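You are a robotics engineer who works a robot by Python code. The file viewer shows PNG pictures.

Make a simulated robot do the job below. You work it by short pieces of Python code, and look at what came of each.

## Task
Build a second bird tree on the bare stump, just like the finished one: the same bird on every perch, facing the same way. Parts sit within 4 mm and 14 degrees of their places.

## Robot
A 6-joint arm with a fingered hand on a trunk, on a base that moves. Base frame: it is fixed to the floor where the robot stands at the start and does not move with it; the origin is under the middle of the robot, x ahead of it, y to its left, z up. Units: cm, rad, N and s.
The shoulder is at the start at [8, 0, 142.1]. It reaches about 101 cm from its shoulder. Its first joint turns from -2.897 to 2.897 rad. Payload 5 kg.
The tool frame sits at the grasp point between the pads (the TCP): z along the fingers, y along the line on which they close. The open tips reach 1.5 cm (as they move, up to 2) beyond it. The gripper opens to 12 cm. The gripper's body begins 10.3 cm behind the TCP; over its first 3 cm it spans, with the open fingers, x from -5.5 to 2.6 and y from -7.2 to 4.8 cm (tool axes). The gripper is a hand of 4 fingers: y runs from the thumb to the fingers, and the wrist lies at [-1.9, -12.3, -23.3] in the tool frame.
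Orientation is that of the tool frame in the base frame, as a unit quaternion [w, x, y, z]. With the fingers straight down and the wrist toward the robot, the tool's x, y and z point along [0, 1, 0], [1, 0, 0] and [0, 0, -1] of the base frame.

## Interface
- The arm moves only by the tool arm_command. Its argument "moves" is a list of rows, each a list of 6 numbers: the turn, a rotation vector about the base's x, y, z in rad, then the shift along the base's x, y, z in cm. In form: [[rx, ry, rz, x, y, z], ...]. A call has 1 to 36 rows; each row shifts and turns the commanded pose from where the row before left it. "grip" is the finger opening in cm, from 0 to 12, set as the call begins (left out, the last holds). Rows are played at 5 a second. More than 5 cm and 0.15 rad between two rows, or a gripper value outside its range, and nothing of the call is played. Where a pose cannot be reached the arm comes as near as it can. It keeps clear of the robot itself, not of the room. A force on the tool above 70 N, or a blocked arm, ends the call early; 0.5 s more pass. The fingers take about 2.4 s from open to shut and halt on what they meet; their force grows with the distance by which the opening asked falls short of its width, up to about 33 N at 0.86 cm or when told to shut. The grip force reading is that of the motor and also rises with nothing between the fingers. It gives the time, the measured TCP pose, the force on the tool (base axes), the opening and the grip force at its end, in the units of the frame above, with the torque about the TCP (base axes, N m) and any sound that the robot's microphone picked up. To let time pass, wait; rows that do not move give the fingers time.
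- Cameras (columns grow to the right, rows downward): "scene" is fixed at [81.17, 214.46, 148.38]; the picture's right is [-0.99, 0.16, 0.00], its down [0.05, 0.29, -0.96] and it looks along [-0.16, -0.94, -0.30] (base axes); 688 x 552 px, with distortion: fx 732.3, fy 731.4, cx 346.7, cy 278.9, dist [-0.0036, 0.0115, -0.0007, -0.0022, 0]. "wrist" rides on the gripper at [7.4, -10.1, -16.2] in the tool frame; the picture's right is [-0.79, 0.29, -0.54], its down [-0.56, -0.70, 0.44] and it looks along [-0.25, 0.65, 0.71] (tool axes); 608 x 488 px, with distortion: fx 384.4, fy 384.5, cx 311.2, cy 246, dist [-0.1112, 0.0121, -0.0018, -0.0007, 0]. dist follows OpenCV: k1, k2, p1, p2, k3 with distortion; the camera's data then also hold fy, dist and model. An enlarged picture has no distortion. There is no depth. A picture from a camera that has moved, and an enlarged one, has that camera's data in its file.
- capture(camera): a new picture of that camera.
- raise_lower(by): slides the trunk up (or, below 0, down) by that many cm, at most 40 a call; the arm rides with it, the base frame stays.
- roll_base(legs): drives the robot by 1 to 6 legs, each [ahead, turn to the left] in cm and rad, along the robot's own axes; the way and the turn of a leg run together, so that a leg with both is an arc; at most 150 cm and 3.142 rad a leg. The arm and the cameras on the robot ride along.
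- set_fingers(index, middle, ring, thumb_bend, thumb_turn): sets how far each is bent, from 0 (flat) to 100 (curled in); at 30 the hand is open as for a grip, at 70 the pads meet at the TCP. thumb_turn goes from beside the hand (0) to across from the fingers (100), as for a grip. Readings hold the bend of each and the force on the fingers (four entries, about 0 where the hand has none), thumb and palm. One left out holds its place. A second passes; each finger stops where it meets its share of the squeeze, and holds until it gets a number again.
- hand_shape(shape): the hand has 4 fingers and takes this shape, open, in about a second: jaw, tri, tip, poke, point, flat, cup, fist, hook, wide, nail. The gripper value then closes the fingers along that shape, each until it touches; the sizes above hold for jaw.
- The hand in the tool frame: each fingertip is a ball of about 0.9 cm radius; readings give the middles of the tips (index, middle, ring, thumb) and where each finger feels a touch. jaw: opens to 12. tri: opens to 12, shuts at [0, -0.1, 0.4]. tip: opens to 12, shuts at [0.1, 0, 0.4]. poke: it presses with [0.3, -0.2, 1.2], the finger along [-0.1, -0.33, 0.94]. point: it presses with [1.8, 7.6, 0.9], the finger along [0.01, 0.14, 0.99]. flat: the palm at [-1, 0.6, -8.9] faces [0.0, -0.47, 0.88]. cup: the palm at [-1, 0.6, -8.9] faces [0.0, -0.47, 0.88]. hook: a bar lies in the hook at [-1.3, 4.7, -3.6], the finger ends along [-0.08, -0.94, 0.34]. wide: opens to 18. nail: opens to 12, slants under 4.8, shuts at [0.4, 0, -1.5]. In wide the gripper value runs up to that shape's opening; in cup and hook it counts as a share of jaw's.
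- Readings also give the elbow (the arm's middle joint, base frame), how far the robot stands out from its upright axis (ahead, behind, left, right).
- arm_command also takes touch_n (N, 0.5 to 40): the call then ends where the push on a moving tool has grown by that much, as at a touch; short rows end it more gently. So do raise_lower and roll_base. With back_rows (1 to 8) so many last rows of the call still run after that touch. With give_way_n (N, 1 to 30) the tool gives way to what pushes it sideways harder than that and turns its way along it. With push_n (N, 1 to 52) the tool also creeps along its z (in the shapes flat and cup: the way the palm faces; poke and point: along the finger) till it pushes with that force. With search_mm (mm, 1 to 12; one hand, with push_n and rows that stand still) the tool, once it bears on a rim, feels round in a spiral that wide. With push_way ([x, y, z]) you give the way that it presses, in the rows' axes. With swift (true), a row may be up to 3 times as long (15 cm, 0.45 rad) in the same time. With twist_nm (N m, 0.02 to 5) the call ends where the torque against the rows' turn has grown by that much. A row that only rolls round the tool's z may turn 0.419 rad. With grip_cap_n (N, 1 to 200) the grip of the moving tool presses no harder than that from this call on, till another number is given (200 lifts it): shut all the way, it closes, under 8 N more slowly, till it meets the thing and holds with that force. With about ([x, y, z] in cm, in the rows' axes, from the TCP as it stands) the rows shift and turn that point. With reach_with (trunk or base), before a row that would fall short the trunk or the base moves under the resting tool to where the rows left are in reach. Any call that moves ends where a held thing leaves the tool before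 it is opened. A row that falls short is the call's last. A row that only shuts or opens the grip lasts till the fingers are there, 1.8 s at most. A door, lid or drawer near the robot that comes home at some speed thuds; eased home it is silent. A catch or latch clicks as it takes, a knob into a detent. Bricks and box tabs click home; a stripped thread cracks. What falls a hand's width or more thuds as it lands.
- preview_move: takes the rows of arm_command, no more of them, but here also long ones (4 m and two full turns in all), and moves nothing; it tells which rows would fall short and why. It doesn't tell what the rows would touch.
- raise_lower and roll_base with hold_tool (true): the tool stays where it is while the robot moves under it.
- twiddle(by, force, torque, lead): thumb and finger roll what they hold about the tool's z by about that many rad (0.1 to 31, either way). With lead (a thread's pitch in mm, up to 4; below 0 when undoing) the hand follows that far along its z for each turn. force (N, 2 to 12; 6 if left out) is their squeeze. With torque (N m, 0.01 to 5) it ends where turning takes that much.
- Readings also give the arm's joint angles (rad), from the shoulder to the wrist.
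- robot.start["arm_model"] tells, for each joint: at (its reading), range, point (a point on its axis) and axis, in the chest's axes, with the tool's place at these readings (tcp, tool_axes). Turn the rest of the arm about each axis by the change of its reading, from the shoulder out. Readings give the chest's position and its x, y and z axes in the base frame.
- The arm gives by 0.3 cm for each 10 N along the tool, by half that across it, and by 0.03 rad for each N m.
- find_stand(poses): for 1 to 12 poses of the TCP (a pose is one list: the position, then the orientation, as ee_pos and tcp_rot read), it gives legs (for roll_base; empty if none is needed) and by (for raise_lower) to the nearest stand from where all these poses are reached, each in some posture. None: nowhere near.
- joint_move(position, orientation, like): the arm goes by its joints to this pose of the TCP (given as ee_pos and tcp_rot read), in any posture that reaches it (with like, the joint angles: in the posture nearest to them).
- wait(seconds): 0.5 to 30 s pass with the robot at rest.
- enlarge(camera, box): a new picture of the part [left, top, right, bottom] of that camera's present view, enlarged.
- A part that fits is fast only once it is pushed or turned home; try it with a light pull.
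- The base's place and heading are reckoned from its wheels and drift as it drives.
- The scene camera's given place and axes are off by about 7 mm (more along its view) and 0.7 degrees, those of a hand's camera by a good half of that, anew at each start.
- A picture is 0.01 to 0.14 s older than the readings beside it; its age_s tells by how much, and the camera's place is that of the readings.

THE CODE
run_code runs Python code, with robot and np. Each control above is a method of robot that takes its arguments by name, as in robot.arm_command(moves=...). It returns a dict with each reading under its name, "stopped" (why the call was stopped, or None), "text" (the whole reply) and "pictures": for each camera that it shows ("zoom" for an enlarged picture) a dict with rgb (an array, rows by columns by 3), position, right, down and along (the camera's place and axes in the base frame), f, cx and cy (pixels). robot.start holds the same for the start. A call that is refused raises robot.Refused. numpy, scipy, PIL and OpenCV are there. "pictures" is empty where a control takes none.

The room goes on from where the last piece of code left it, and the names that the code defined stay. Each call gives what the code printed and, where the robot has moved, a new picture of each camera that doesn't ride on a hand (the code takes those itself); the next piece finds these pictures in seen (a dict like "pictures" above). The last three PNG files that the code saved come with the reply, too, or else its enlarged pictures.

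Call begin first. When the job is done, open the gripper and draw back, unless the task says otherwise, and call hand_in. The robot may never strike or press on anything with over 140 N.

Request:
begin()

```text
The code runs in /workdir/runs/start0.
t: 0.0
ee_pos: [11.18, 70.8, 113.36]
tcp_rot: [0.001, 0.707, 0.708, 0.001]
contact_force: [-0.1, -0.2, 0.0]
torque: [-0.04, -0.01, -0.02]
opening: 11.96
grasp_force: 0.0
shape: jaw
bend: [30.0, 30.0, 30.0, 30.0, 97.0]
finger forces: [0.1, 0.1, 0.0, 0.0, 0.0, 0.0]
fingertips: [[0.78, 6.77, 0.4], [-1.42, 6.89, 0.51], [-3.55, 6.96, 0.03], [0.03, -6.98, 0.2]]
joint angles: [-1.703, 1.049, 0.0, 0.984, -0.721, -2.011, 1.377]
elbow: [2.93, 36.92, 125.12]
trunk travel left (down, up): [-70.0, 14.0]
robot x, y, heading: [0.3, -0.17, 0.003]
stands out: [29.6, 29.6, 79.8, 33.8]
chest position: [0.05, 0.03, 142.05]
chest axes: [[1.0, 0.0, 0.0], [0.0, 1.0, -0.0003], [0.0, 0.0003, 1.0]]
at 0 s; pictures: scene
```

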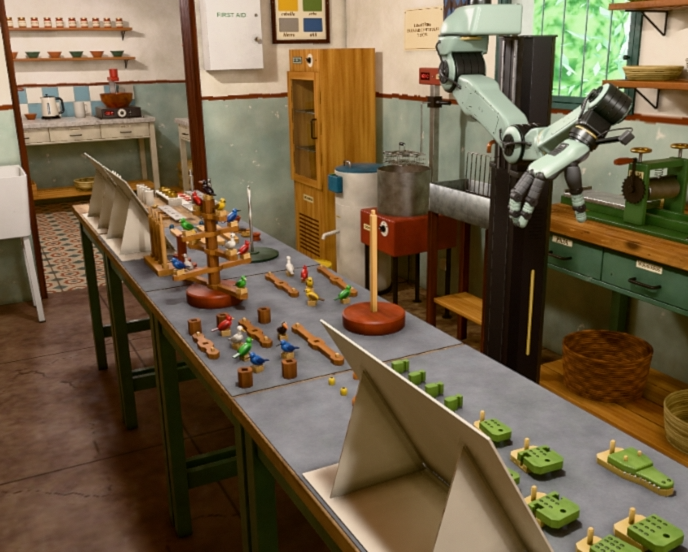

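```python
import os, json
print(os.getcwd())
s=robot.start
print(s.keys())
print(s['arm_model'])
for k,v in s['pictures'].items():
    print(k,{a:b for a,b in v.items() if a!='rgb'})
r=robot.enlarge(camera='scene',box=[140,160,290,320])
r=robot.enlarge(camera='scene',box=[170,280,360,410])
r=robot.enlarge(camera='scene',box=[250,190,420,350])
print(r.keys()); print({a:b for a,b in r['pictures']['zoom'].items() if a!='rgb'})
```

```text
/workdir/runs/start0
dict_keys(['stopped', 'text', 't', 'ee_pos', 'tcp_rot', 'contact_force', 'torque', 'opening', 'grasp_force', 'shape', 'bend', 'finger forces', 'fingertips', 'joint angles', 'elbow', 'trunk travel left (down, up)', 'robot x, y, heading', 'stands out', 'chest position', 'chest axes', 'pictures', 'arm_model'])
{'at': [-1.70309, 1.04842, 0.0, 0.98367, -0.72117, -2.0101, 1.37689], 'range': [[-2.86234, 2.86234], [-1.15192, 2.16421], [0.0, 0.0], [0.03491, 2.56563], [-2.86234, 2.86234], [-2.00713, 2.00713], [-3.00197, 3.00197]], 'point': [[8.0, -0.04, 10.51], [8.0, -0.04, 0.01], [6.6, 10.46, -6.08], [3.09, 36.85, -16.94], [1.57, 48.22, -15.56], [-1.16, 68.73, -5.27], [3.06, 68.74, -10.86]], 'axis': [[0.0, 0.0003, -1.0], [0.9913, 0.132, 0.0001], [0.0, 0.0, 0.0], [0.9913, 0.132, 0.0001], [-0.1182, 0.8875, 0.4454], [0.7832, -0.1924, 0.5912], [0.6027, 0.0015, -0.798]], 'slides': [False, False, False, False, False, False, False], 'tcp': [11.16, 70.71, -28.55], 'tool_axes': [[-0.0011, 1.0, 0.0011], [1.0, 0.0011, 0.0011], [0.0011, 0.0011, -1.0]]}
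scene {'position': array([ 81.17, 214.46, 148.38]), 'right': array([-0.9866,  0.1633,  0.    ]), 'down': array([ 0.0482,  0.2914, -0.9554]), 'along': array([-0.156 , -0.9426, -0.2953]), 'f': 732.3, 'cx': 346.7, 'cy': 278.9, 'fy': 731.4, 'dist': array([-0.0036,  0.0115, -0.0007, -0.0022,  0.    ]), 'model': 'radial', 'age_s': 0.07}
wrist {'position': array([  0.91,  78.18, 129.49]), 'right': array([ 0.289 , -0.7892,  0.5419]), 'down': array([-0.7004, -0.5602, -0.4423]), 'along': array([ 0.6526, -0.2517, -0.7147]), 'f': 384.4, 'cx': 311.2, 'cy': 246.0, 'fy': 384.5, 'dist': array([-0.1112,  0.0121, -0.0018, -0.0007,  0.    ]), 'model': 'radial', 'age_s': 0.026}
dict_keys(['stopped', 'text', '3.42 times; it has an f, cx and cy of its own', 'pictures'])
{'position': array([ 81.17, 214.46, 148.38]), 'right': array([-0.9866,  0.1633,  0.    ]), 'down': array([ 0.0482,  0.2914, -0.9554]), 'along': array([-0.156 , -0.9426, -0.2953]), 'f': 2503.2, 'cx': 383.6, 'cy': 304.2, 'age_s': 0.07}
at 0 s; pictures: 002_zoom.png, 003_zoom.png, 004_zoom.png
```

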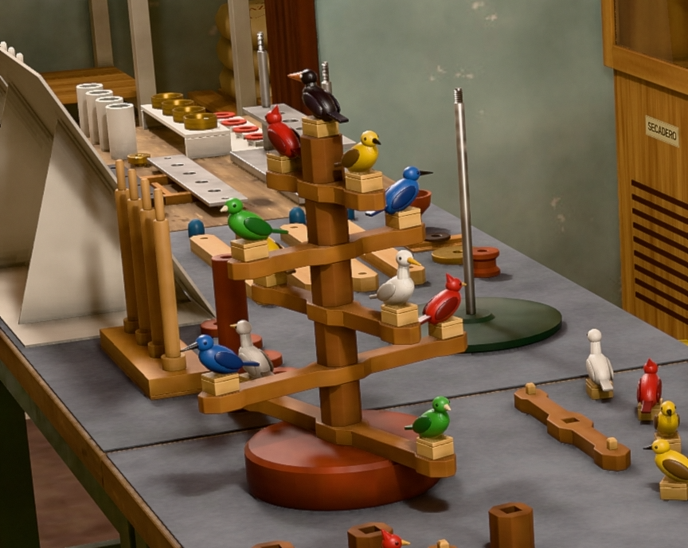

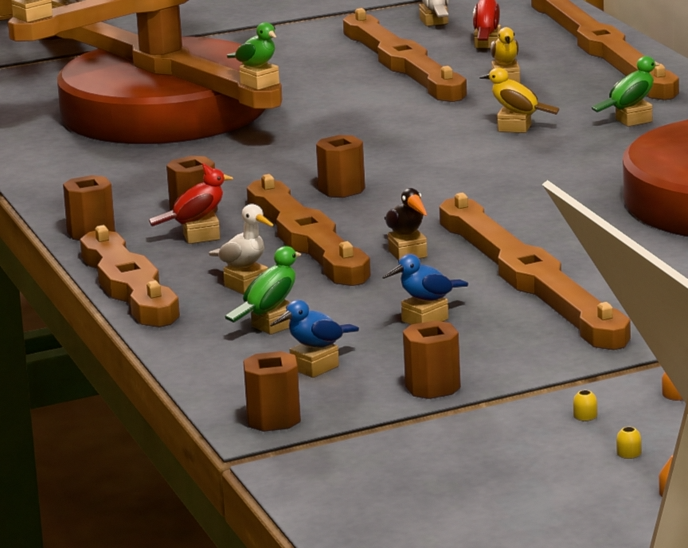

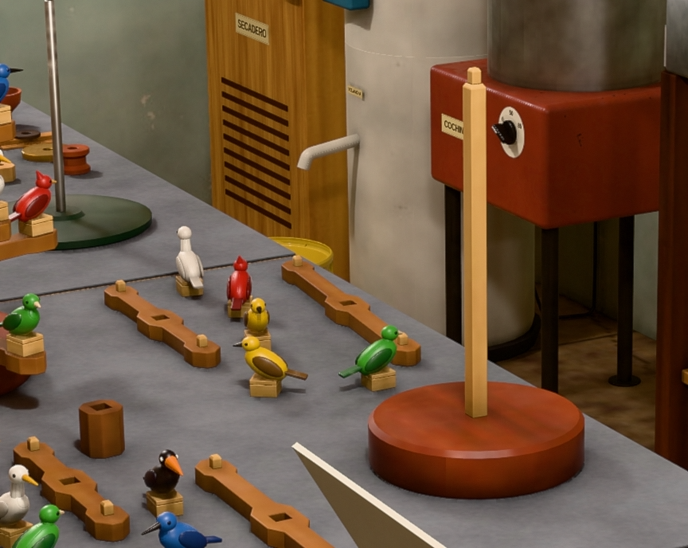

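```python
import time
from PIL import Image
import cv2
def save(p,name):
    Image.fromarray(p['rgb'] if isinstance(p,dict) else p).save(name)
r=robot.capture(camera='wrist')
print(r['text'])
save(r['pictures']['wrist'],'w0.png')
r=robot.enlarge(camera='scene',box=[165,170,265,250]); save(r['pictures']['zoom'],'z1.png')
r=robot.enlarge(camera='scene',box=[160,235,260,315]); save(r['pictures']['zoom'],'z2.png')
print(os.listdir('.'))
```

```text
taken
['now.json', '.link', '.new', '.mark', '.shown', 'z1.png', 'printed.txt', 'w0.png', 'pics', 'z2.png']
at 0 s; pictures: w0.png, z1.png, z2.png
```

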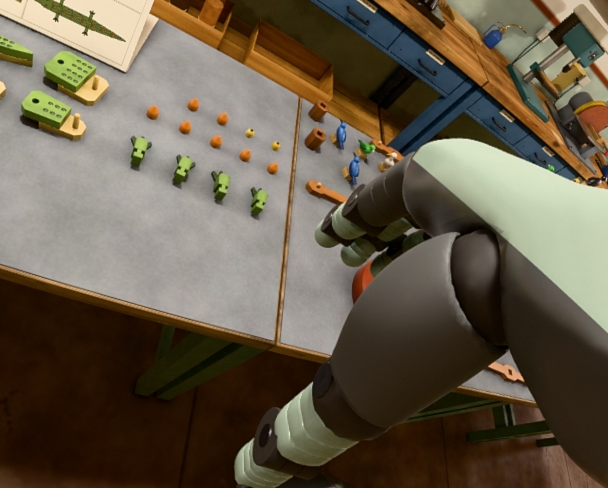

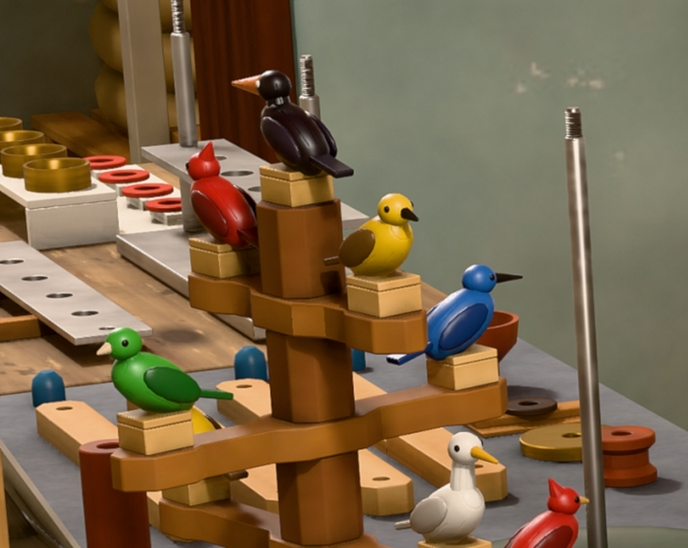

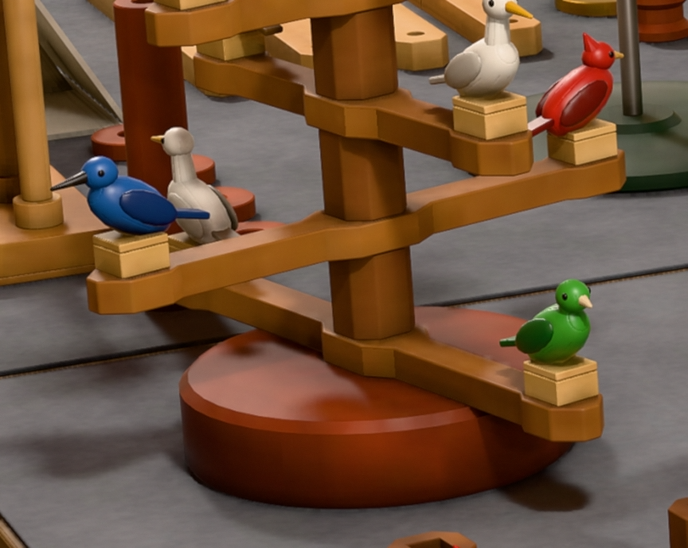

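```python
lib = r'''
import numpy as np, cv2, pickle, os, time
from PIL import Image, ImageDraw
from scipy.spatial.transform import Rotation as Rot
np.set_printoptions(precision=3, suppress=True, linewidth=160)
def q2R(q): return Rot.from_quat([q[1],q[2],q[3],q[0]]).as_matrix()
def R2q(R):
    x,y,z,w=Rot.from_matrix(R).as_quat(); return [float(w),float(x),float(y),float(z)]
def rv(v): return Rot.from_rotvec(v).as_matrix()
def Rz(a): return rv([0,0,np.radians(a)])
def Ry(a): return rv([0,np.radians(a),0])
def Rx(a): return rv([np.radians(a),0,0])
def ortho(R):
    u,s,vt=np.linalg.svd(R); return u@vt
def save(p,name):
    Image.fromarray(p['rgb'] if isinstance(p,dict) else p).save(name)
def camK(p):
    K=np.array([[p['f'],0,p['cx']],[0,p.get('fy',p['f']),p['cy']],[0,0,1.]])
    return K,np.array(p.get('dist',np.zeros(5)),float)
def rawpose(p):
    return np.array(p['position'],float), ortho(np.array([p['right'],p['down'],p['along']],float).T)
'''
open('lib0.py','w').write(lib); exec(lib)
def ray0(p,uv):
    K,d=camK(p); c,R=rawpose(p)
    n=cv2.undistortPoints(np.array([[uv]],float),K,d)[0,0]
    v=R@np.array([n[0],n[1],1]); return c,v/np.linalg.norm(v)
def tri(rays):
    A=np.zeros((3,3));b=np.zeros(3)
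    for c,v in rays:
        M=np.eye(3)-np.outer(v,v);A+=M;b+=M@c
    X=np.linalg.solve(A,b)
    return X,[np.linalg.norm(np.cross(X-c,v)) for c,v in rays]
S0=robot.start['pictures']['scene'];W0=robot.start['pictures']['wrist']
print(tri([ray0(S0,(331,380)),ray0(W0,(251,133))]))
print(tri([ray0(S0,(343.5,391)),ray0(W0,(251,133))]))
print(tri([ray0(S0,(331,380)),ray0(W0,(276,146))]))
print(tri([ray0(S0,(233,399)),ray0(W0,(300,97))]))
print(tri([ray0(S0,(463,343)),ray0(W0,(278,344))]))
def onz(r,z):
    c,v=r; return c+v*(z-c[2])/v[2]
for z in [76]:
  for n,uv in dict(stump=(374,325),tree=(214,303),sp1=(245,385),sp2=(289,376),sp3=(194,334),sp4=(223,328),sp5=(264,322),wh=(290,276),green=(344,304)).items():
    print(n,onz(ray0(S0,uv),z))
```

```text
(array([60.71 , 80.108, 83.008]), [np.float64(2.22109763509943), np.float64(2.221097635099409)])
(array([59.336, 80.767, 82.156]), [np.float64(0.5471540348654694), np.float64(0.547154034865467)])
(array([61.046, 75.496, 82.137]), [np.float64(0.7313602977686952), np.float64(0.7313602977686877)])
(array([81.795, 77.38 , 80.778]), [np.float64(0.23321204058470227), np.float64(0.23321204058471862)])
(array([26.495, 59.516, 81.6  ]), [np.float64(1.155309682260289), np.float64(1.155309682260271)])
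stump [42.54  27.565 76.   ]
tree [86.524  1.285 76.   ]
sp1 [79.148 60.501 76.   ]
sp2 [68.838 57.286 76.   ]
sp3 [91.636 26.333 76.   ]
sp4 [83.933 23.051 76.   ]
sp5 [72.561 20.173 76.   ]
wh [ 61.347 -22.972  76.   ]
green [47.923  8.607 76.   ]
at 0 s; pictures: none, as the robot has not moved
```

```python
lib1 = r'''
from scipy.optimize import least_squares
AM=robot.start['arm_model']
_at=np.array(AM['at']);_rg=np.array(AM['range']);_pt=np.array(AM['point']);_ax=np.array(AM['axis'])
_tcp=np.array(AM['tcp']);_tR=ortho(np.array(AM['tool_axes']).T)
JI=[0,1,3,4,5,6]
def fk(q,pts=False):
    R=np.eye(3);t=np.zeros(3);P=[]
    for i in range(7):
        P.append(R@_pt[i]+t)
        if i==2: continue
        Ri=cv2.Rodrigues(_ax[i]/np.linalg.norm(_ax[i])*(q[i]-_at[i]))[0]
        t=R@(_pt[i]-Ri@_pt[i])+t;R=R@Ri
    if pts: return R@_tcp+t,R@_tR,np.array(P)
    return R@_tcp+t,R@_tR
ST={}
def upd(r):
    if 'ee_pos' in r:
        ST.update({k:v for k,v in r.items() if k!='pictures'})
    return r
def cur(): return np.array(ST['ee_pos'],float), q2R(ST['tcp_rot'])
def chest(): return np.array(ST['chest position'],float), ortho(np.array(ST['chest axes'],float).T)
def ik(p,R,q0,ch=None):
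    cp,cR=ch if ch is not None else chest()
    pl=cR.T@(np.array(p)-cp);Rl=cR.T@R
    q0=np.array(q0,float)
    def f(x):
        q=np.zeros(7);q[JI]=x
        a,B=fk(q);return np.r_[(a-pl)/20,Rot.from_matrix(B@Rl.T).as_rotvec()]
    lo=_rg[JI,0];hi=_rg[JI,1]
    s=least_squares(f,np.clip(q0[JI],lo+1e-3,hi-1e-3),bounds=(lo,hi),max_nfev=60)
    q=np.zeros(7);q[JI]=s.x
    return q,np.linalg.norm(s.fun)
def margin(q): return float(np.min(np.minimum(q[JI]-_rg[JI,0],_rg[JI,1]-q[JI])))
def rows_to(p,R,step=4.0,astep=0.12,frm=None):
    p0,R0=frm if frm is not None else cur()
    d=np.array(p,float)-p0;w=Rot.from_matrix(R@R0.T).as_rotvec()
    n=int(max(1,np.ceil(np.linalg.norm(d)/step),np.ceil(np.linalg.norm(w)/astep)))
    return [[float(v) for v in np.r_[w/n,d/n]] for _ in range(n)]
def brief(r=None):
    r=r or ST
    print('t',r.get('t'),'pos',r.get('ee_pos'),'F',r.get('contact_force'),'T',r.get('torque'),'open',r.get('opening'),'gf',r.get('grasp_force'),'ff',r.get('finger forces'),'stop',r.get('stopped'))
PICS=[]
def snap(name=None,cam='wrist',box=None):
    if box is None: p=robot.capture(camera=cam)['pictures'][cam]
    else: p=robot.enlarge(camera=cam,box=[int(b) for b in box])['pictures']['zoom']
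    p=dict(p);p['cam']=cam;p['box']=box;p['st']=dict(ST);p['id']=len(PICS);PICS.append(p)
    os.makedirs('db',exist_ok=True);pickle.dump(p,open('db/%04d.pkl'%p['id'],'wb'))
    if name: save(p,name)
    return p
'''
open('lib1.py','w').write(lib1); exec(lib1)
upd(robot.start)
p,R=cur()
print(R, R.T@(W0['position']-p), (R.T@rawpose(W0)[1]).T)
a,B,P=fk(ST['joint angles'],True);print(a+chest()[0],B,P)
r=robot.wait(seconds=0.5);print(r['text']); print(type(r['ee_pos']),r['ee_pos'],r['tcp_rot'])
print(robot.preview_move(moves=[[0,0,0,20,-20,15]]))
```

```text
[[-0.001  1.     0.003]
 [ 1.     0.001  0.   ]
 [-0.     0.003 -1.   ]] [  7.394 -10.214 -16.159] [[-0.79   0.289 -0.541]
 [-0.559 -0.702  0.44 ]
 [-0.253  0.65   0.717]]
[ 11.207  70.738 113.546] [[-0.     1.     0.001]
 [ 1.     0.     0.001]
 [ 0.001  0.001 -1.   ]] [[  8.     -0.04   10.51 ]
 [  8.     -0.04    0.01 ]
 [  6.6    10.464  -6.074]
 [  3.092  36.86  -16.918]
 [  1.573  48.229 -15.528]
 [ -1.154  68.73   -5.219]
 [  3.064  68.739 -10.811]]
t: 0.5
ee_pos: [11.18, 70.79, 113.35]
tcp_rot: [0.001, 0.707, 0.708, 0.001]
contact_force: [-0.2, -0.6, -0.2]
mean force: [-0.38, 0.16, 0.12]
torque: [0.01, 0.0, -0.02]
opening: 11.96
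grasp_force: 0.1
shape: jaw
bend: [30.0, 30.0, 30.0, 30.0, 97.0]
finger forces: [0.1, 0.0, 0.0, 0.1, 0.0, 0.0]
fingertips: [[0.78, 6.77, 0.4], [-1.42, 6.89, 0.51], [-3.55, 6.96, 0.03], [0.03, -6.98, 0.2]]
joint angles: [-1.703, 1.049, 0.0, 0.984, -0.721, -2.011, 1.377]
elbow: [2.93, 36.92, 125.12]
trunk travel left (down, up): [-70.0, 14.0]
robot x, y, heading: [0.3, -0.17, 0.003]
stands out: [29.6, 29.6, 79.8, 33.8]
chest position: [0.05, 0.03, 142.05]
chest axes: [[1.0, 0.0, 0.0], [0.0, 1.0, -0.0003], [0.0, 0.0003, 1.0]]
<class 'list'> [11.18, 70.79, 113.35] [0.001, 0.707, 0.708, 0.001]
{'stopped': None, 'text': 'would fall short: row 1 (row 1: joint 5 at its end (1 is at the shoulder); short by 32.0 cm and 0.0 rad; no clear posture reaches the last pose from here; it does with the base -30.0 cm ahead and 0.0 to the left; it does with the tool turned by [0.367, -0.367, 0.0] rad about the base axes; with reach_with the robot looks for a place from which the rows are in reach)\nfingertips at the last pose, as now bent (base frame): [[38.0, 51.5, 128.1], [38.1, 49.3, 128.0], [38.1, 47.1, 128.5], [24.3, 50.7, 128.3]]', 'would fall short': 'row 1 (row 1: joint 5 at its end (1 is at the shoulder); short by 32.0 cm and 0.0 rad; no clear posture reaches the last pose from here; it does with the base -30.0 cm ahead and 0.0 to the left; it does with the tool turned by [0.367, -0.367, 0.0] rad about the base axes; with reach_with the robot looks for a place from which the rows are in reach)', 'fingertips at the last pose, as now bent (base frame)': [[38.0, 51.5, 128.1], [38.1, 49.3, 128.0], [38.1, 47.1, 128.5], [24.3, 50.7, 128.3]], 'pictures': {}}
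at 1 s; pictures: scene
```

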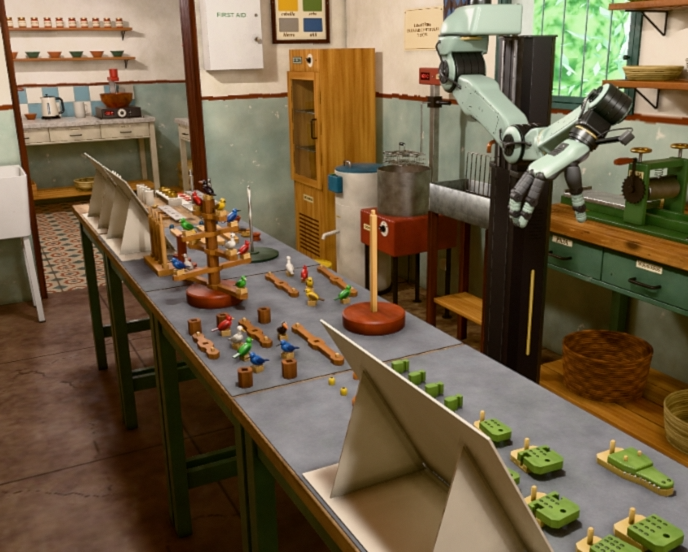

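```python
lib2=r'''
RTC0=ortho(np.array([[-0.79,0.289,-0.541],[-0.559,-0.702,0.44],[-0.253,0.65,0.717]]).T)
PTC0=np.array([7.394,-10.15,-16.18])
RD=np.array([[0,1,0],[1,0,0],[0,0,-1.]]).T
def look_pose(c,target,roll=0):
    """tool pose for camera at c looking at target; roll about the view axis, 0: wrist toward the robot"""
    c=np.array(c,float);a=np.array(target,float)-c;a/=np.linalg.norm(a)
    sh=chest()[0]+chest()[1]@np.array([8,0,0]);h=np.degrees(np.arctan2(c[1]-sh[1],c[0]-sh[0]))
    R0=Rz(h)@RD;a0=R0@RTC0[:,2]
    ax=np.cross(a0,a);s=np.linalg.norm(ax);R=rv(ax/max(s,1e-9)*np.arctan2(s,a0@a))@R0
    R=rv(a*np.radians(roll))@R
    return c-R@PTC0,R
def path_ik(p,R,frm=None,q0=None,ch=None):
    p0,R0=frm if frm is not None else cur();q=np.array(q0 if q0 is not None else ST['joint angles'])
    out=[]
    for row in rows_to(p,R,frm=(p0,R0)):
        p0=p0+row[3:];R0=rv(row[:3])@R0
        q,e=ik(p0,R0,q,ch);out.append((q,e,p0,R0))
    return out
def move(p,R=None,step=4.0,astep=0.12,check=True,**kw):
    if R is None: R=cur()[1]
    rows=rows_to(p,R,step,astep)
    if check:
        pv=robot.preview_move(moves=rows[:36]) if len(rows)<=36 else robot.preview_move(moves=rows_to(p,R,1000,10))
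        if 'would fall short' in pv and pv['would fall short'] and 'none' not in str(pv['would fall short'])[:8].lower():
            raise RuntimeError(pv['text'])
    for i in range(0,len(rows),36):
        r=upd(robot.arm_command(moves=rows[i:i+36],**kw))
        if r['stopped']: print('STOPPED',r['stopped']);break
    return r
'''
open('lib2.py','w').write(lib2); exec(lib2)
r=upd(robot.raise_lower(by=13.5));brief();print(ST['chest position'])
for c,t in [((40,45,143),(55,45,81)),((45,15,143),(58,12,81)),((60,45,143),(75,48,81)),((62,20,143),(80,18,81))]:
    p,R=look_pose(c,t);o=path_ik(p,R);print(p,[round(x[1],3) for x in o],o[-1][0],margin(o[-1][0]))
print(robot.preview_move(moves=rows_to(*look_pose((40,45,143),(55,45,81)))))
```

```text
t 2.7 pos [11.25, 70.84, 126.91] F [-1.0, -0.2, -0.8] T [-0.03, 0.01, 0.01] open 11.96 gf 0.0 ff [0.0, 0.0, 0.0, 0.1, 0.0, 0.0] stop None
[-0.06, 0.07, 155.52]
[ 44.124  40.922 123.357] [np.float64(0.058), np.float64(0.098), np.float64(0.131), np.float64(0.159), np.float64(0.187), np.float64(0.213), np.float64(0.238), np.float64(0.263), np.float64(0.288), np.float64(0.313), np.float64(0.338), np.float64(0.363)] [-0.743  0.603  0.     1.737  0.185 -2.007  0.029] 4.440892098500626e-16
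[ 46.542  10.85  123.003] [np.float64(0.099), np.float64(0.166), np.float64(0.215), np.float64(0.254), np.float64(0.286), np.float64(0.312), np.float64(0.333), np.float64(0.35), np.float64(0.364), np.float64(0.375), np.float64(0.385), np.float64(0.396), np.float64(0.41), np.float64(0.426), np.float64(0.446), np.float64(0.469), np.float64(0.494), np.float64(0.519)] [-0.054  0.154  0.     2.366  0.362 -2.007  0.042] 4.440892098500626e-16
[ 63.359  42.082 123.008] [np.float64(0.034), np.float64(0.053), np.float64(0.063), np.float64(0.068), np.float64(0.07), np.float64(0.069), np.float64(0.065), np.float64(0.057), np.float64(0.045), np.float64(0.027), np.float64(0.002), np.float64(0.0), np.float64(0.0), np.float64(0.0), np.float64(0.0)] [-0.564  1.07   0.     0.89   0.171 -1.834 -0.016] 0.17277711966350973
[ 65.009  16.23  123.095] [np.float64(0.073), np.float64(0.121), np.float64(0.154), np.float64(0.178), np.float64(0.196), np.float64(0.211), np.float64(0.222), np.float64(0.23), np.float64(0.237), np.float64(0.242), np.float64(0.245), np.float64(0.247), np.float64(0.247), np.float64(0.247), np.float64(0.244), np.float64(0.238), np.float64(0.229), np.float64(0.214), np.float64(0.192), np.float64(0.158)] [-0.163  0.733  0.     1.542  0.232 -2.007  0.007] 4.440892098500626e-16
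{'stopped': None, 'text': 'would fall short: row 1, 2, 3, 4, 5, 6, 7, 8, 9, 10, 11, 12 (row 1: joint 5 at its end (1 is at the shoulder); short by 3.5 cm and 0.07 rad; no clear posture reaches the last pose from here; it does with the tool turned by [0.471, -0.017, -0.227] rad about the base axes; with reach_with the robot looks for a place from which the rows are in reach)\nfingertips at the last pose, as now bent (base frame): [[46.9, 45.7, 119.5], [48.6, 44.2, 119.1], [50.4, 42.9, 119.4], [40.3, 36.3, 127.0]]', 'would fall short': 'row 1, 2, 3, 4, 5, 6, 7, 8, 9, 10, 11, 12 (row 1: joint 5 at its end (1 is at the shoulder); short by 3.5 cm and 0.07 rad; no clear posture reaches the last pose from here; it does with the tool turned by [0.471, -0.017, -0.227] rad about the base axes; with reach_with the robot looks for a place from which the rows are in reach)', 'fingertips at the last pose, as now bent (base frame)': [[46.9, 45.7, 119.5], [48.6, 44.2, 119.1], [50.4, 42.9, 119.4], [40.3, 36.3, 127.0]], 'pictures': {}}
at 3 s; pictures: scene
```

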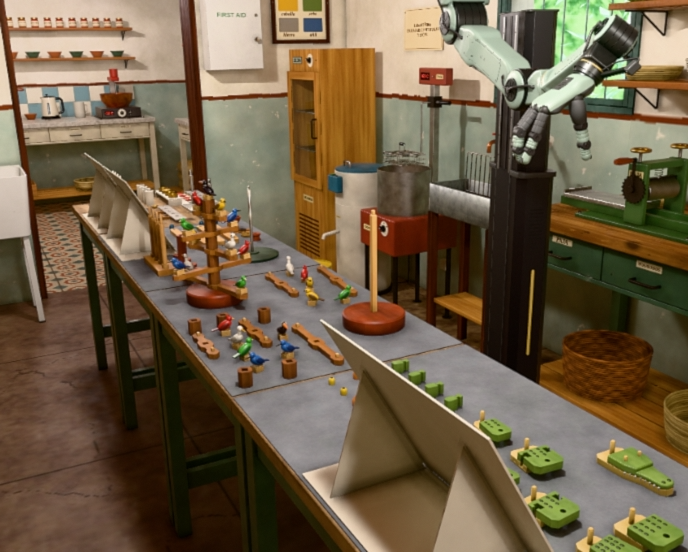

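```python
lib3=r'''
def wfk(q,pts=False):
    cp,cR=chest();o=fk(np.array(q,float),pts)
    if pts: return cR@o[0]+cp,cR@o[1],o[2]@cR.T+cp
    return cR@o[0]+cp,cR@o[1]
def jrows(q1,p1=None,R1=None,step=4.0,astep=0.12):
    q0=np.array(ST['joint angles'],float);q1=np.array(q1,float)
    pc,Rc=cur();a0,B0=wfk(q0);a1,B1=wfk(q1)
    if p1 is None: p1,R1=a1,B1
    dp0=pc-a0;dp1=np.array(p1)-a1;dw0=Rot.from_matrix(Rc@B0.T).as_rotvec();dw1=Rot.from_matrix(R1@B1.T).as_rotvec()
    n=1
    while True:
        P=[]
        for s in np.linspace(0,1,n+1):
            a,B=wfk(q0+(q1-q0)*s);P.append((a+dp0*(1-s)+dp1*s,rv(dw0*(1-s)+dw1*s)@B))
        rows=[np.r_[Rot.from_matrix(P[i+1][1]@P[i][1].T).as_rotvec(),P[i+1][0]-P[i][0]] for i in range(n)]
        m=max(max(np.linalg.norm(r[:3])/astep,np.linalg.norm(r[3:])/step) for r in rows)
        if m<=1: break
        n=max(n+1,int(n*m*0.9))
    return [[float(v) for v in r] for r in rows],P
def play(rows,**kw):
    for i in range(0,len(rows),36):
        r=upd(robot.arm_command(moves=rows[i:i+36],**kw))
        if r['stopped']: print('STOPPED',r['stopped']);break
    return r
def seed(p):
    cp,cR=chest();l=cR.T@(np.array(p)-cp)
    return np.array([-np.arctan2(l[1],l[0]-8),0.5,0,1.2,0,-1.3,0])
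def jmove(p,R,q=None,zmin=None,**kw):
    if q is None:
        q,e=ik(p,R,seed(p))
        if e>0.003: q,e=ik(p,R,ST['joint angles'])
        if e>0.003: raise RuntimeError('no ik %s %s'%(e,q))
    rows,P=jrows(q,p,R)
    if zmin is not None and min(x[0][2] for x in P)<zmin: raise RuntimeError('too low %s'%min(x[0][2] for x in P))
    r=play(rows,**kw);pc,Rc=cur()
    print('jmove err',pc-p,np.degrees(Rot.from_matrix(Rc@R.T).as_rotvec()),'q',ST['joint angles'])
    return r
'''
open('lib3.py','w').write(lib3); exec(lib3)
p,R=look_pose((60,45,143),(75,48,81))
jmove(p,R,zmin=120)
t=time.time();a=snap('a.png');print(time.time()-t)
print(ST['chest position'])
```

```text
jmove err [-0.389 -0.342  0.142] [-0.207  0.095 -0.125] q [-0.564, 1.058, 0.0, 0.922, 0.171, -1.857, -0.012]
2.097695827484131
[-0.08, 0.06, 155.53]
at 6 s; pictures: scene, a.png
```

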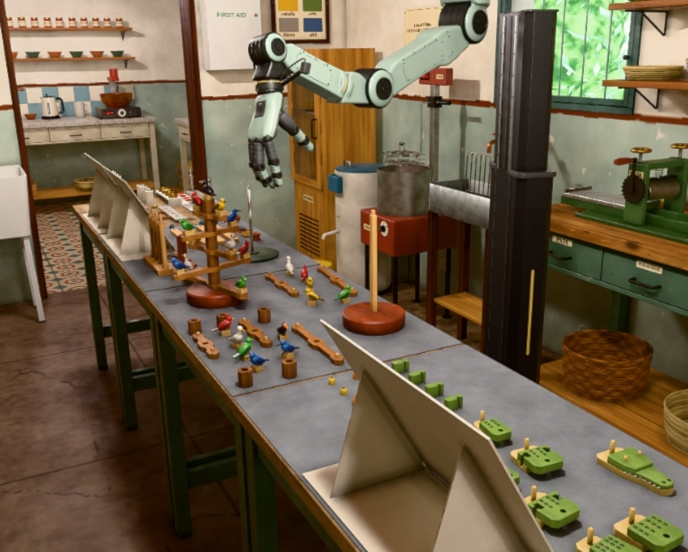

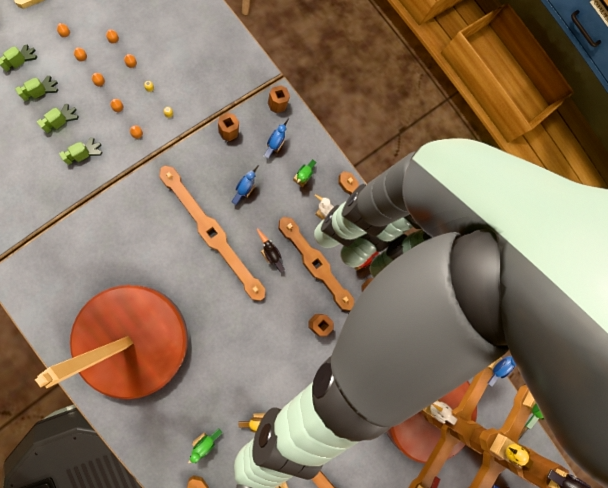

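```python
r=upd(robot.wait(seconds=0.5));brief();print(p)
ims=[]
for sh in ['fist','flat','tip','tri']:
    r=upd(robot.hand_shape(shape=sh));print(sh,r['bend'],r['fingertips'],r['opening'],r['ee_pos'])
    ims.append(snap()['rgb'])
save(np.vstack([np.hstack(ims[:2]),np.hstack(ims[2:])]),'a.png')
```

```text
t 7.0 pos [63.01, 41.7, 123.16] F [0.8, 0.7, 1.0] T [0.04, 0.01, 0.01] open 11.99 gf 0.0 ff [0.0, 0.0, 0.0, 0.0, 0.0, 0.0] stop None
[ 63.359  42.082 123.008]
fist [99.0, 97.0, 97.0, 88.0, 67.0] [[0.85, -0.6, -6.68], [-1.21, -0.85, -6.26], [-3.3, -1.2, -6.92], [2.45, 2.31, -2.25]] 0.01 [63.0, 41.73, 123.17]
flat [3.0, 5.0, 7.0, 33.0, 3.0] [[1.51, 11.22, -2.71], [-1.45, 11.83, -1.39], [-4.17, 10.72, -1.88], [5.18, 6.7, -5.72]] 11.53 [63.02, 41.78, 123.13]
tip [30.0, 92.0, 92.0, 32.0, 93.0] [[-0.01, 6.89, 0.3], [-1.21, -0.44, -5.45], [-3.31, -0.95, -5.84], [0.98, -5.98, 0.57]] 11.57 [62.99, 41.73, 123.18]
tri [32.0, 34.0, 95.0, 30.0, 97.0] [[1.08, 6.39, 0.47], [-1.15, 6.3, 0.52], [-3.3, -0.93, -6.56], [0.02, -7.0, 0.26]] 11.58 [63.01, 41.76, 123.13]
at 11 s; pictures: scene, a.png
```

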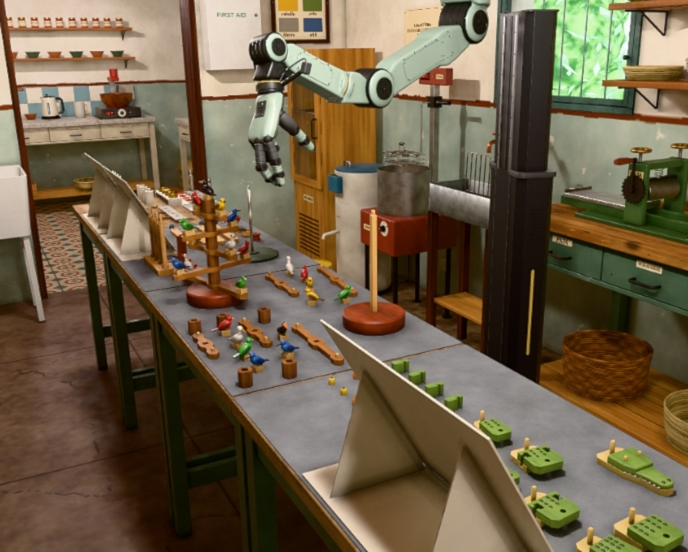

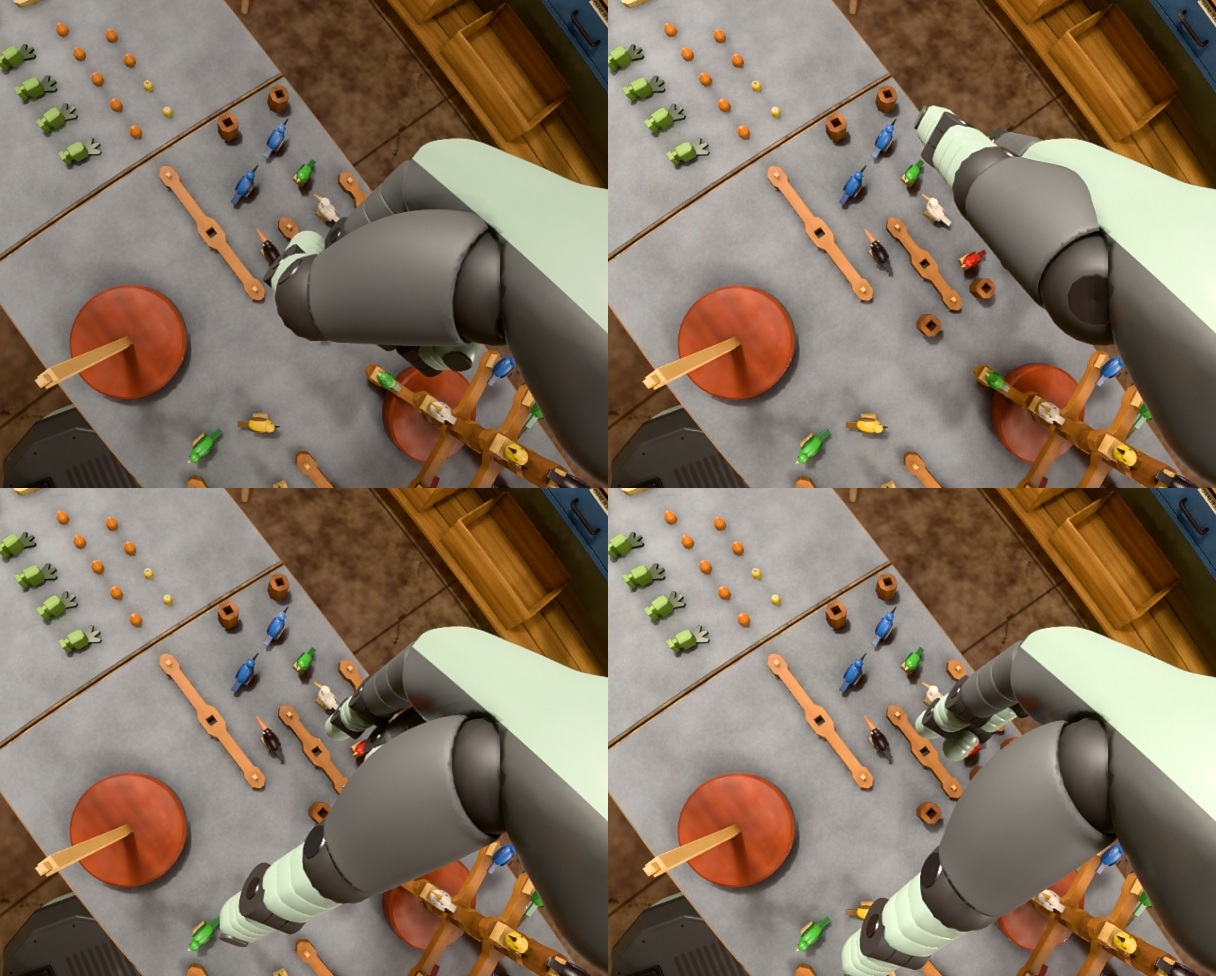

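```python
lib4=r'''
def mosaic(box,k=4,cam='wrist',name=None):
    base=snap(cam=cam);H,W=base['rgb'].shape[:2]
    tw,th=W/k,H/k
    nx=int(np.ceil((box[2]-box[0])/(tw*0.9)));ny=int(np.ceil((box[3]-box[1])/(th*0.9)))
    xs=np.linspace(box[0],box[2]-tw,nx) if nx>1 else [(box[0]+box[2]-tw)/2]
    ys=np.linspace(box[1],box[3]-th,ny) if ny>1 else [(box[1]+box[3]-th)/2]
    T=[]
    for y in ys:
        for x in xs:
            x=min(max(x,0),W-tw);y=min(max(y,0),H-th)
            T.append(robot.enlarge(camera=cam,box=[int(x),int(y),int(x+tw),int(y+th)])['pictures']['zoom'])
    f=base['f']*k
    ex=np.array([[(-t['cx'])/t['f'],(-t['cy'])/t['f'],(t['rgb'].shape[1]-1-t['cx'])/t['f'],(t['rgb'].shape[0]-1-t['cy'])/t['f']] for t in T])*f
    cx=-ex[:,0].min();cy=-ex[:,1].min();Wm=int(ex[:,2].max()+cx);Hm=int(ex[:,3].max()+cy)
    acc=np.zeros((Hm,Wm,3));ws=np.zeros((Hm,Wm))
    for t in T:
        s=f/t['f'];M=np.array([[s,0,cx-s*t['cx']],[0,s,cy-s*t['cy']]])
        h,w=t['rgb'].shape[:2];wt=np.outer(np.minimum(np.arange(h)+.1,h-np.arange(h)-.9),np.minimum(np.arange(w)+.1,w-np.arange(w)-.9))
        wt=cv2.warpAffine(wt,M,(Wm,Hm))**2
        acc+=cv2.warpAffine(t['rgb'],M,(Wm,Hm),flags=cv2.INTER_CUBIC,borderMode=cv2.BORDER_REPLICATE)*wt[...,None];ws+=wt
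    p={kk:T[0][kk] for kk in ['position','right','down','along']}
    p.update(rgb=np.clip(acc/np.maximum(ws,1e-9)[...,None],0,255).astype(np.uint8),f=f,cx=cx,cy=cy,cam=cam,box=box,st=dict(ST),id=len(PICS))
    PICS.append(p);pickle.dump(p,open('db/%04d.pkl'%p['id'],'wb'))
    if name: save(p,name)
    print('mosaic id',p['id'],p['rgb'].shape)
    return p
'''
open('lib4.py','w').write(lib4); exec(lib4)
r=upd(robot.hand_shape(shape='flat'))
move(p,R,check=False);brief();print(p)
r=upd(robot.wait(seconds=0.5));brief()
t=time.time();m=mosaic([20,60,430,488],k=3,name='a.png');print(time.time()-t)
r=upd(robot.wait(seconds=0.5));brief()
```

```text
t 12.9 pos [63.51, 42.2, 123.01] F [0.8, -0.4, -0.1] T [-0.03, -0.03, 0.05] open 0.0 gf 0.1 ff [0.0, 0.0, 0.0, 0.0, 0.0, 0.0] stop None
[ 63.359  42.082 123.008]
t 13.4 pos [63.49, 42.19, 123.01] F [-0.1, -0.1, 0.7] T [-0.01, -0.02, 0.04] open 0.0 gf 0.0 ff [0.0, 0.0, 0.0, 0.0, 0.0, 0.1] stop None
mosaic id 6 (1449, 1392, 3)
16.839399099349976
t 13.9 pos [63.48, 42.19, 123.02] F [-0.2, 0.0, 0.7] T [0.02, 0.02, -0.03] open 0.0 gf 0.0 ff [0.1, 0.1, 0.0, 0.0, 0.1, 0.1] stop None
at 14 s; pictures: scene, a.png
```

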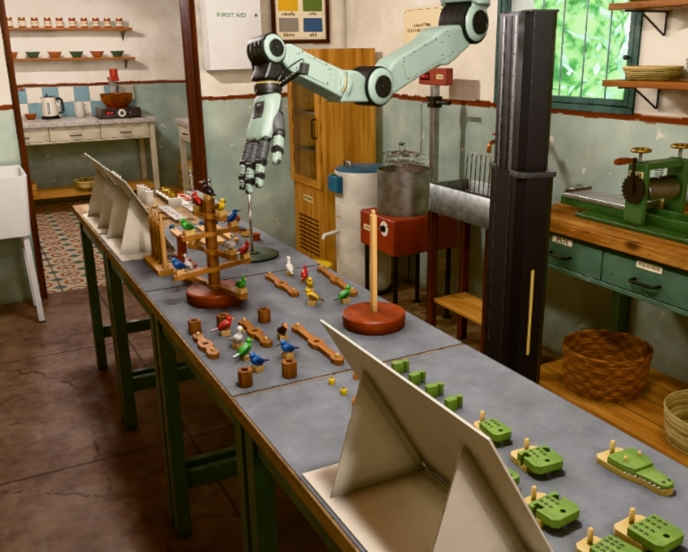

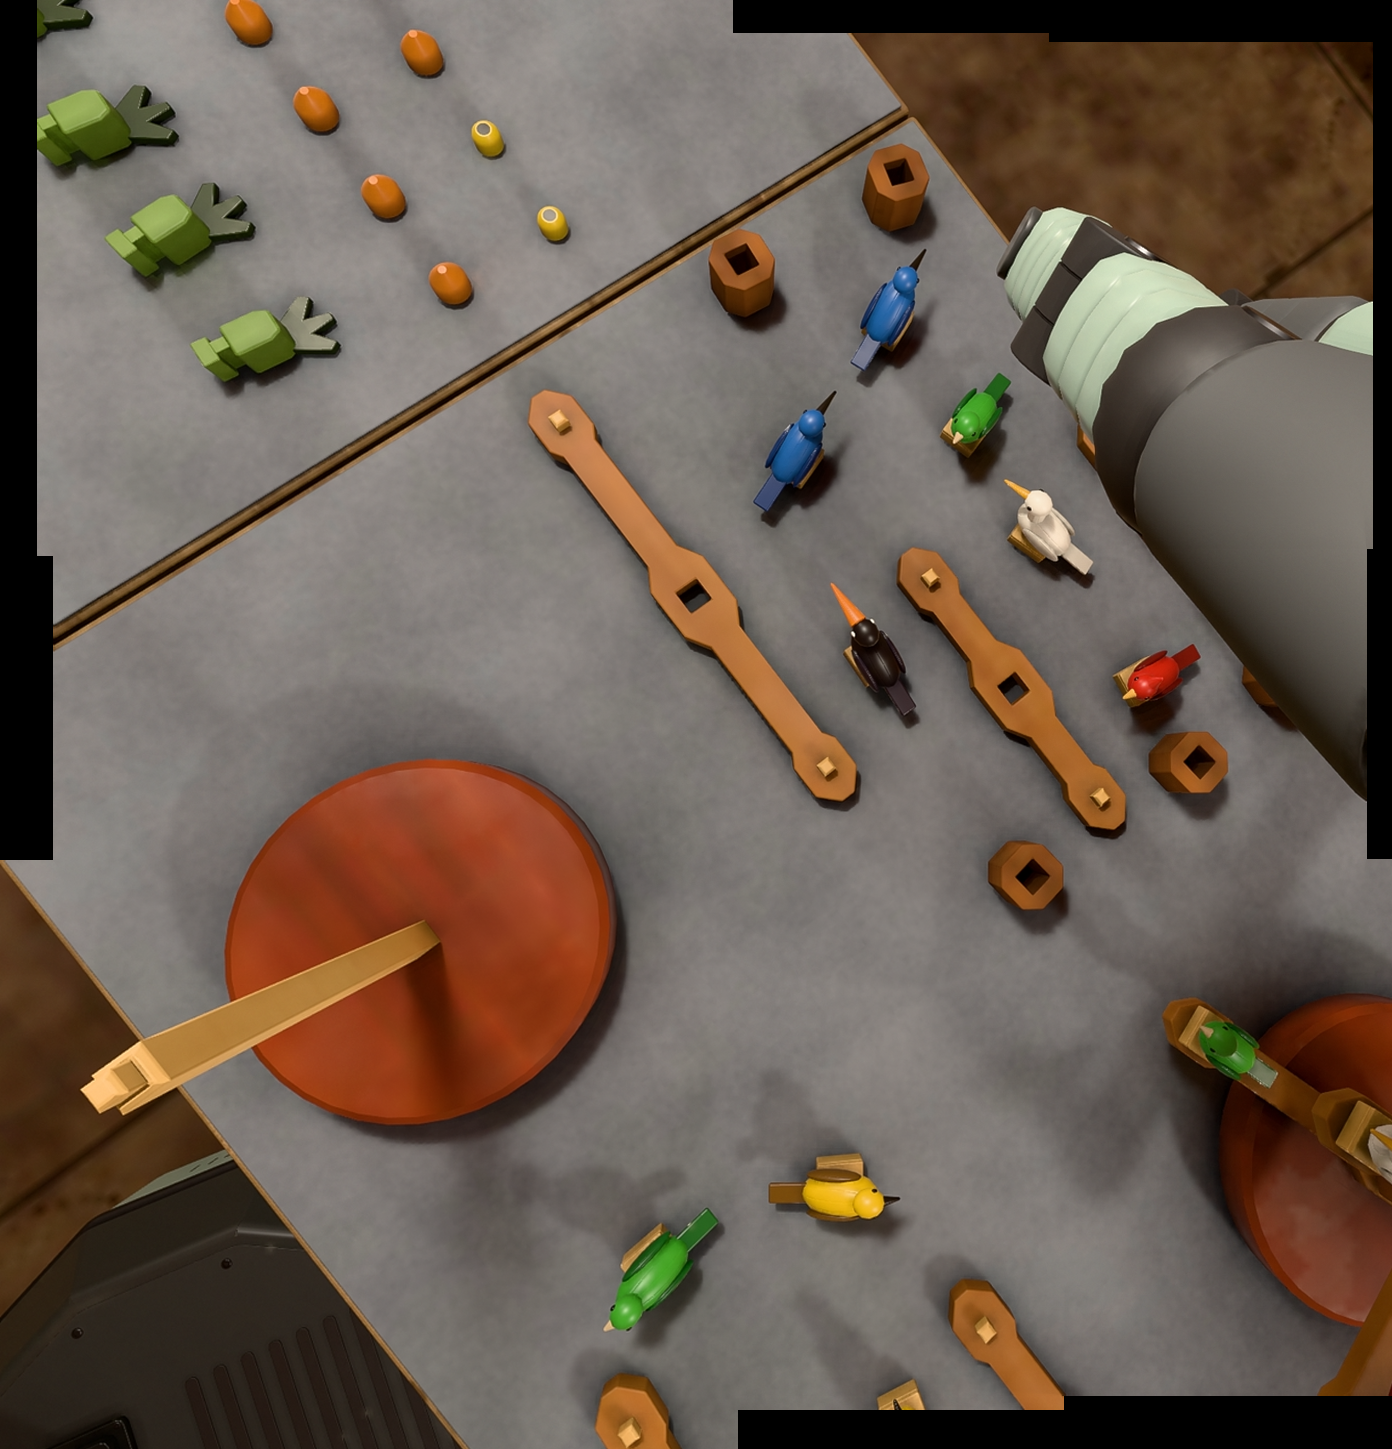

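```python
S1=mosaic([160,170,410,395],k=6,cam='scene',name='a.png')
```

```text
mosaic id 8 (1351, 1505, 3)
at 14 s; pictures: a.png
```

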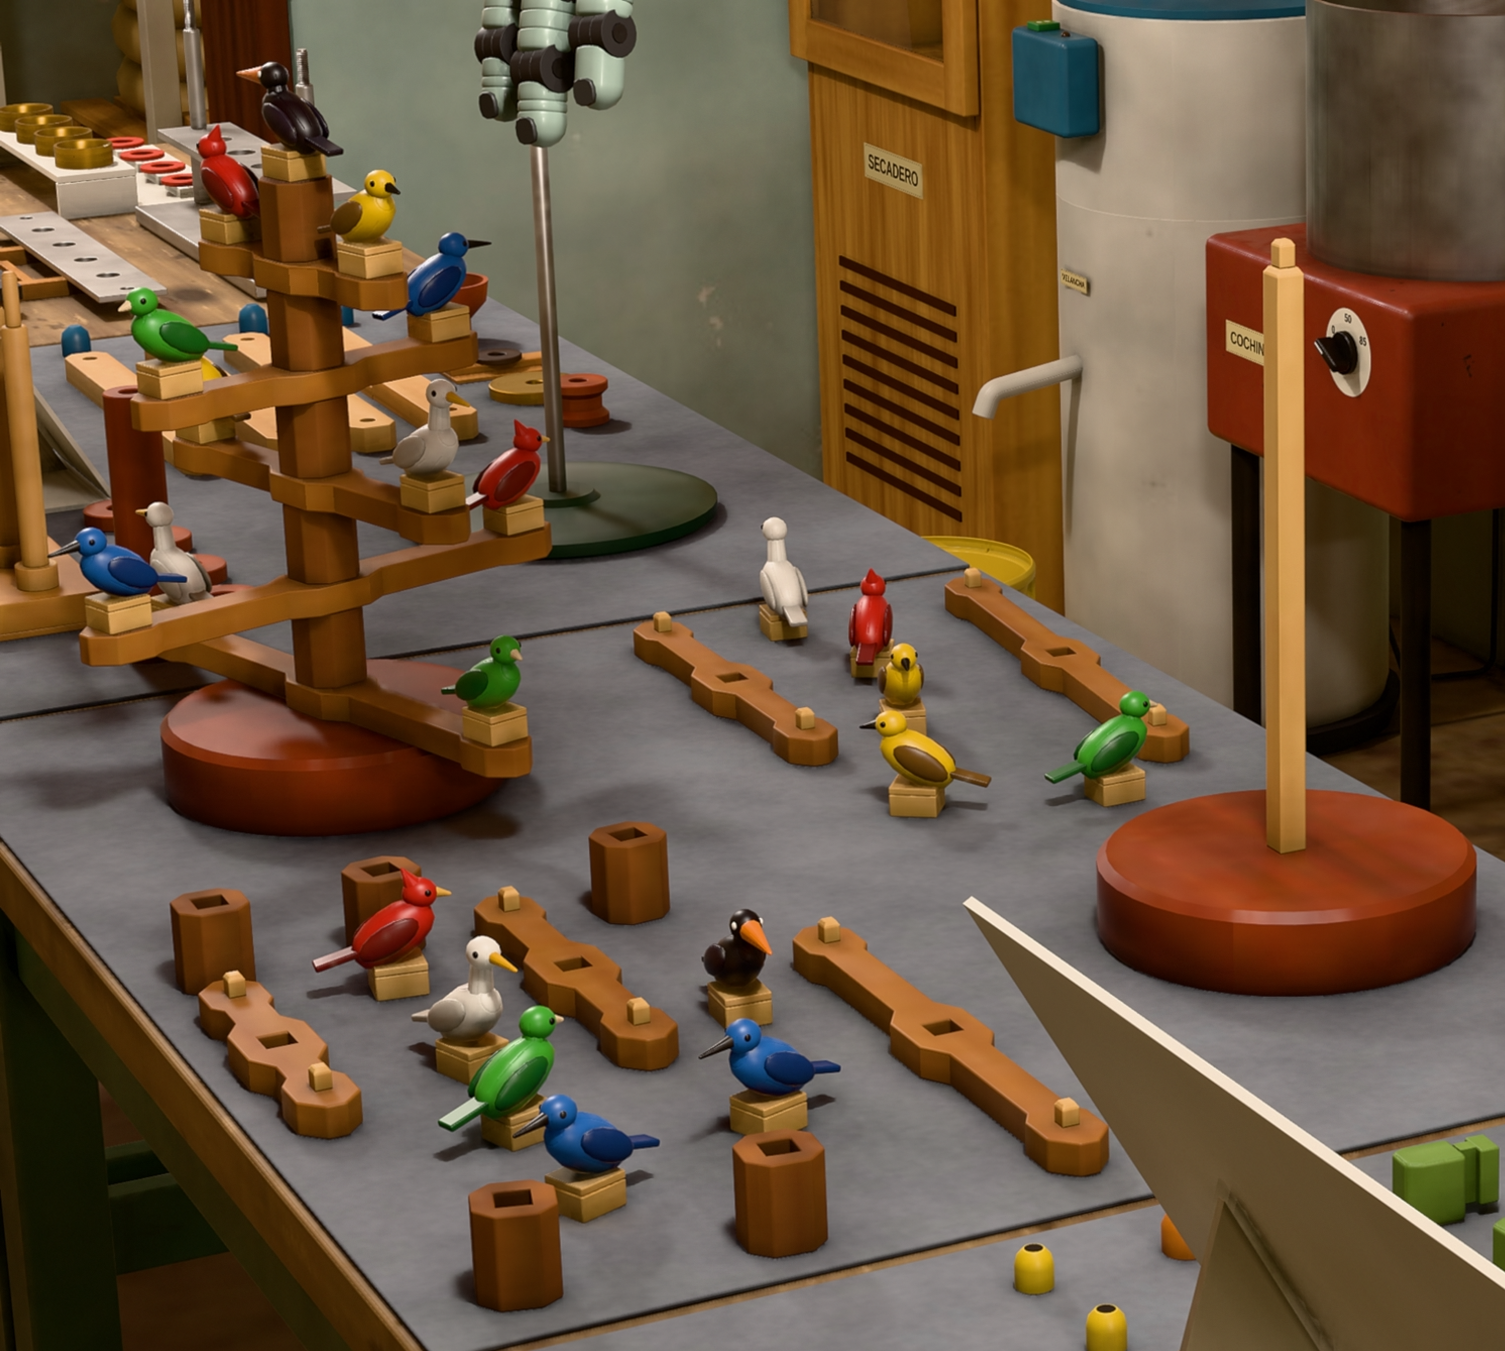

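```python
M6=PICS[6]
for n,a,b in [('posttop',(1283,241),(97,1090)),('pegB1',(829,921),(827,767)),('pegB2',(1067,1102),(560,420)),('holeB',(943,1027),(693,596)),('sp1',(515,1198),(899,170)),('sp2',(781,1147),(741,259)),('sp5',(629,835),(1033,876)),('pegA',(805,711),(986,1331))]:
    print(n,tri([ray0(S1,a),ray0(M6,b)]))
print(onz(ray0(S1,(330,705)),85))
c,v=ray0(S1,(275,62));print(c+v*(18-c[1])/v[1])
```

```text
posttop (array([ 45.485,  43.733, 112.442]), [np.float64(1.0432477089122218), np.float64(1.043247708912227)])
pegB1 (array([64.403, 44.28 , 84.021]), [np.float64(0.981814109248735), np.float64(0.9818141092487214)])
pegB2 (array([57.805, 65.073, 84.293]), [np.float64(0.7886236074279939), np.float64(0.7886236074280158)])
holeB (array([61.043, 54.767, 83.338]), [np.float64(0.9094431301555266), np.float64(0.9094431301555455)])
sp1 (array([78.501, 72.826, 85.135]), [np.float64(0.6728553357597051), np.float64(0.6728553357596755)])
sp2 (array([68.908, 70.204, 85.339]), [np.float64(0.7657387927567538), np.float64(0.7657387927567588)])
sp5 (array([72.124, 35.401, 84.989]), [np.float64(0.9866726630070751), np.float64(0.9866726630070703)])
pegA (array([62.464, 15.958, 83.994]), [np.float64(1.2261240796664234), np.float64(1.2261240796664234)])
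[85.903 14.094 85.   ]
[ 86.633  18.    116.081]
at 14 s; pictures: none, as the robot has not moved
```

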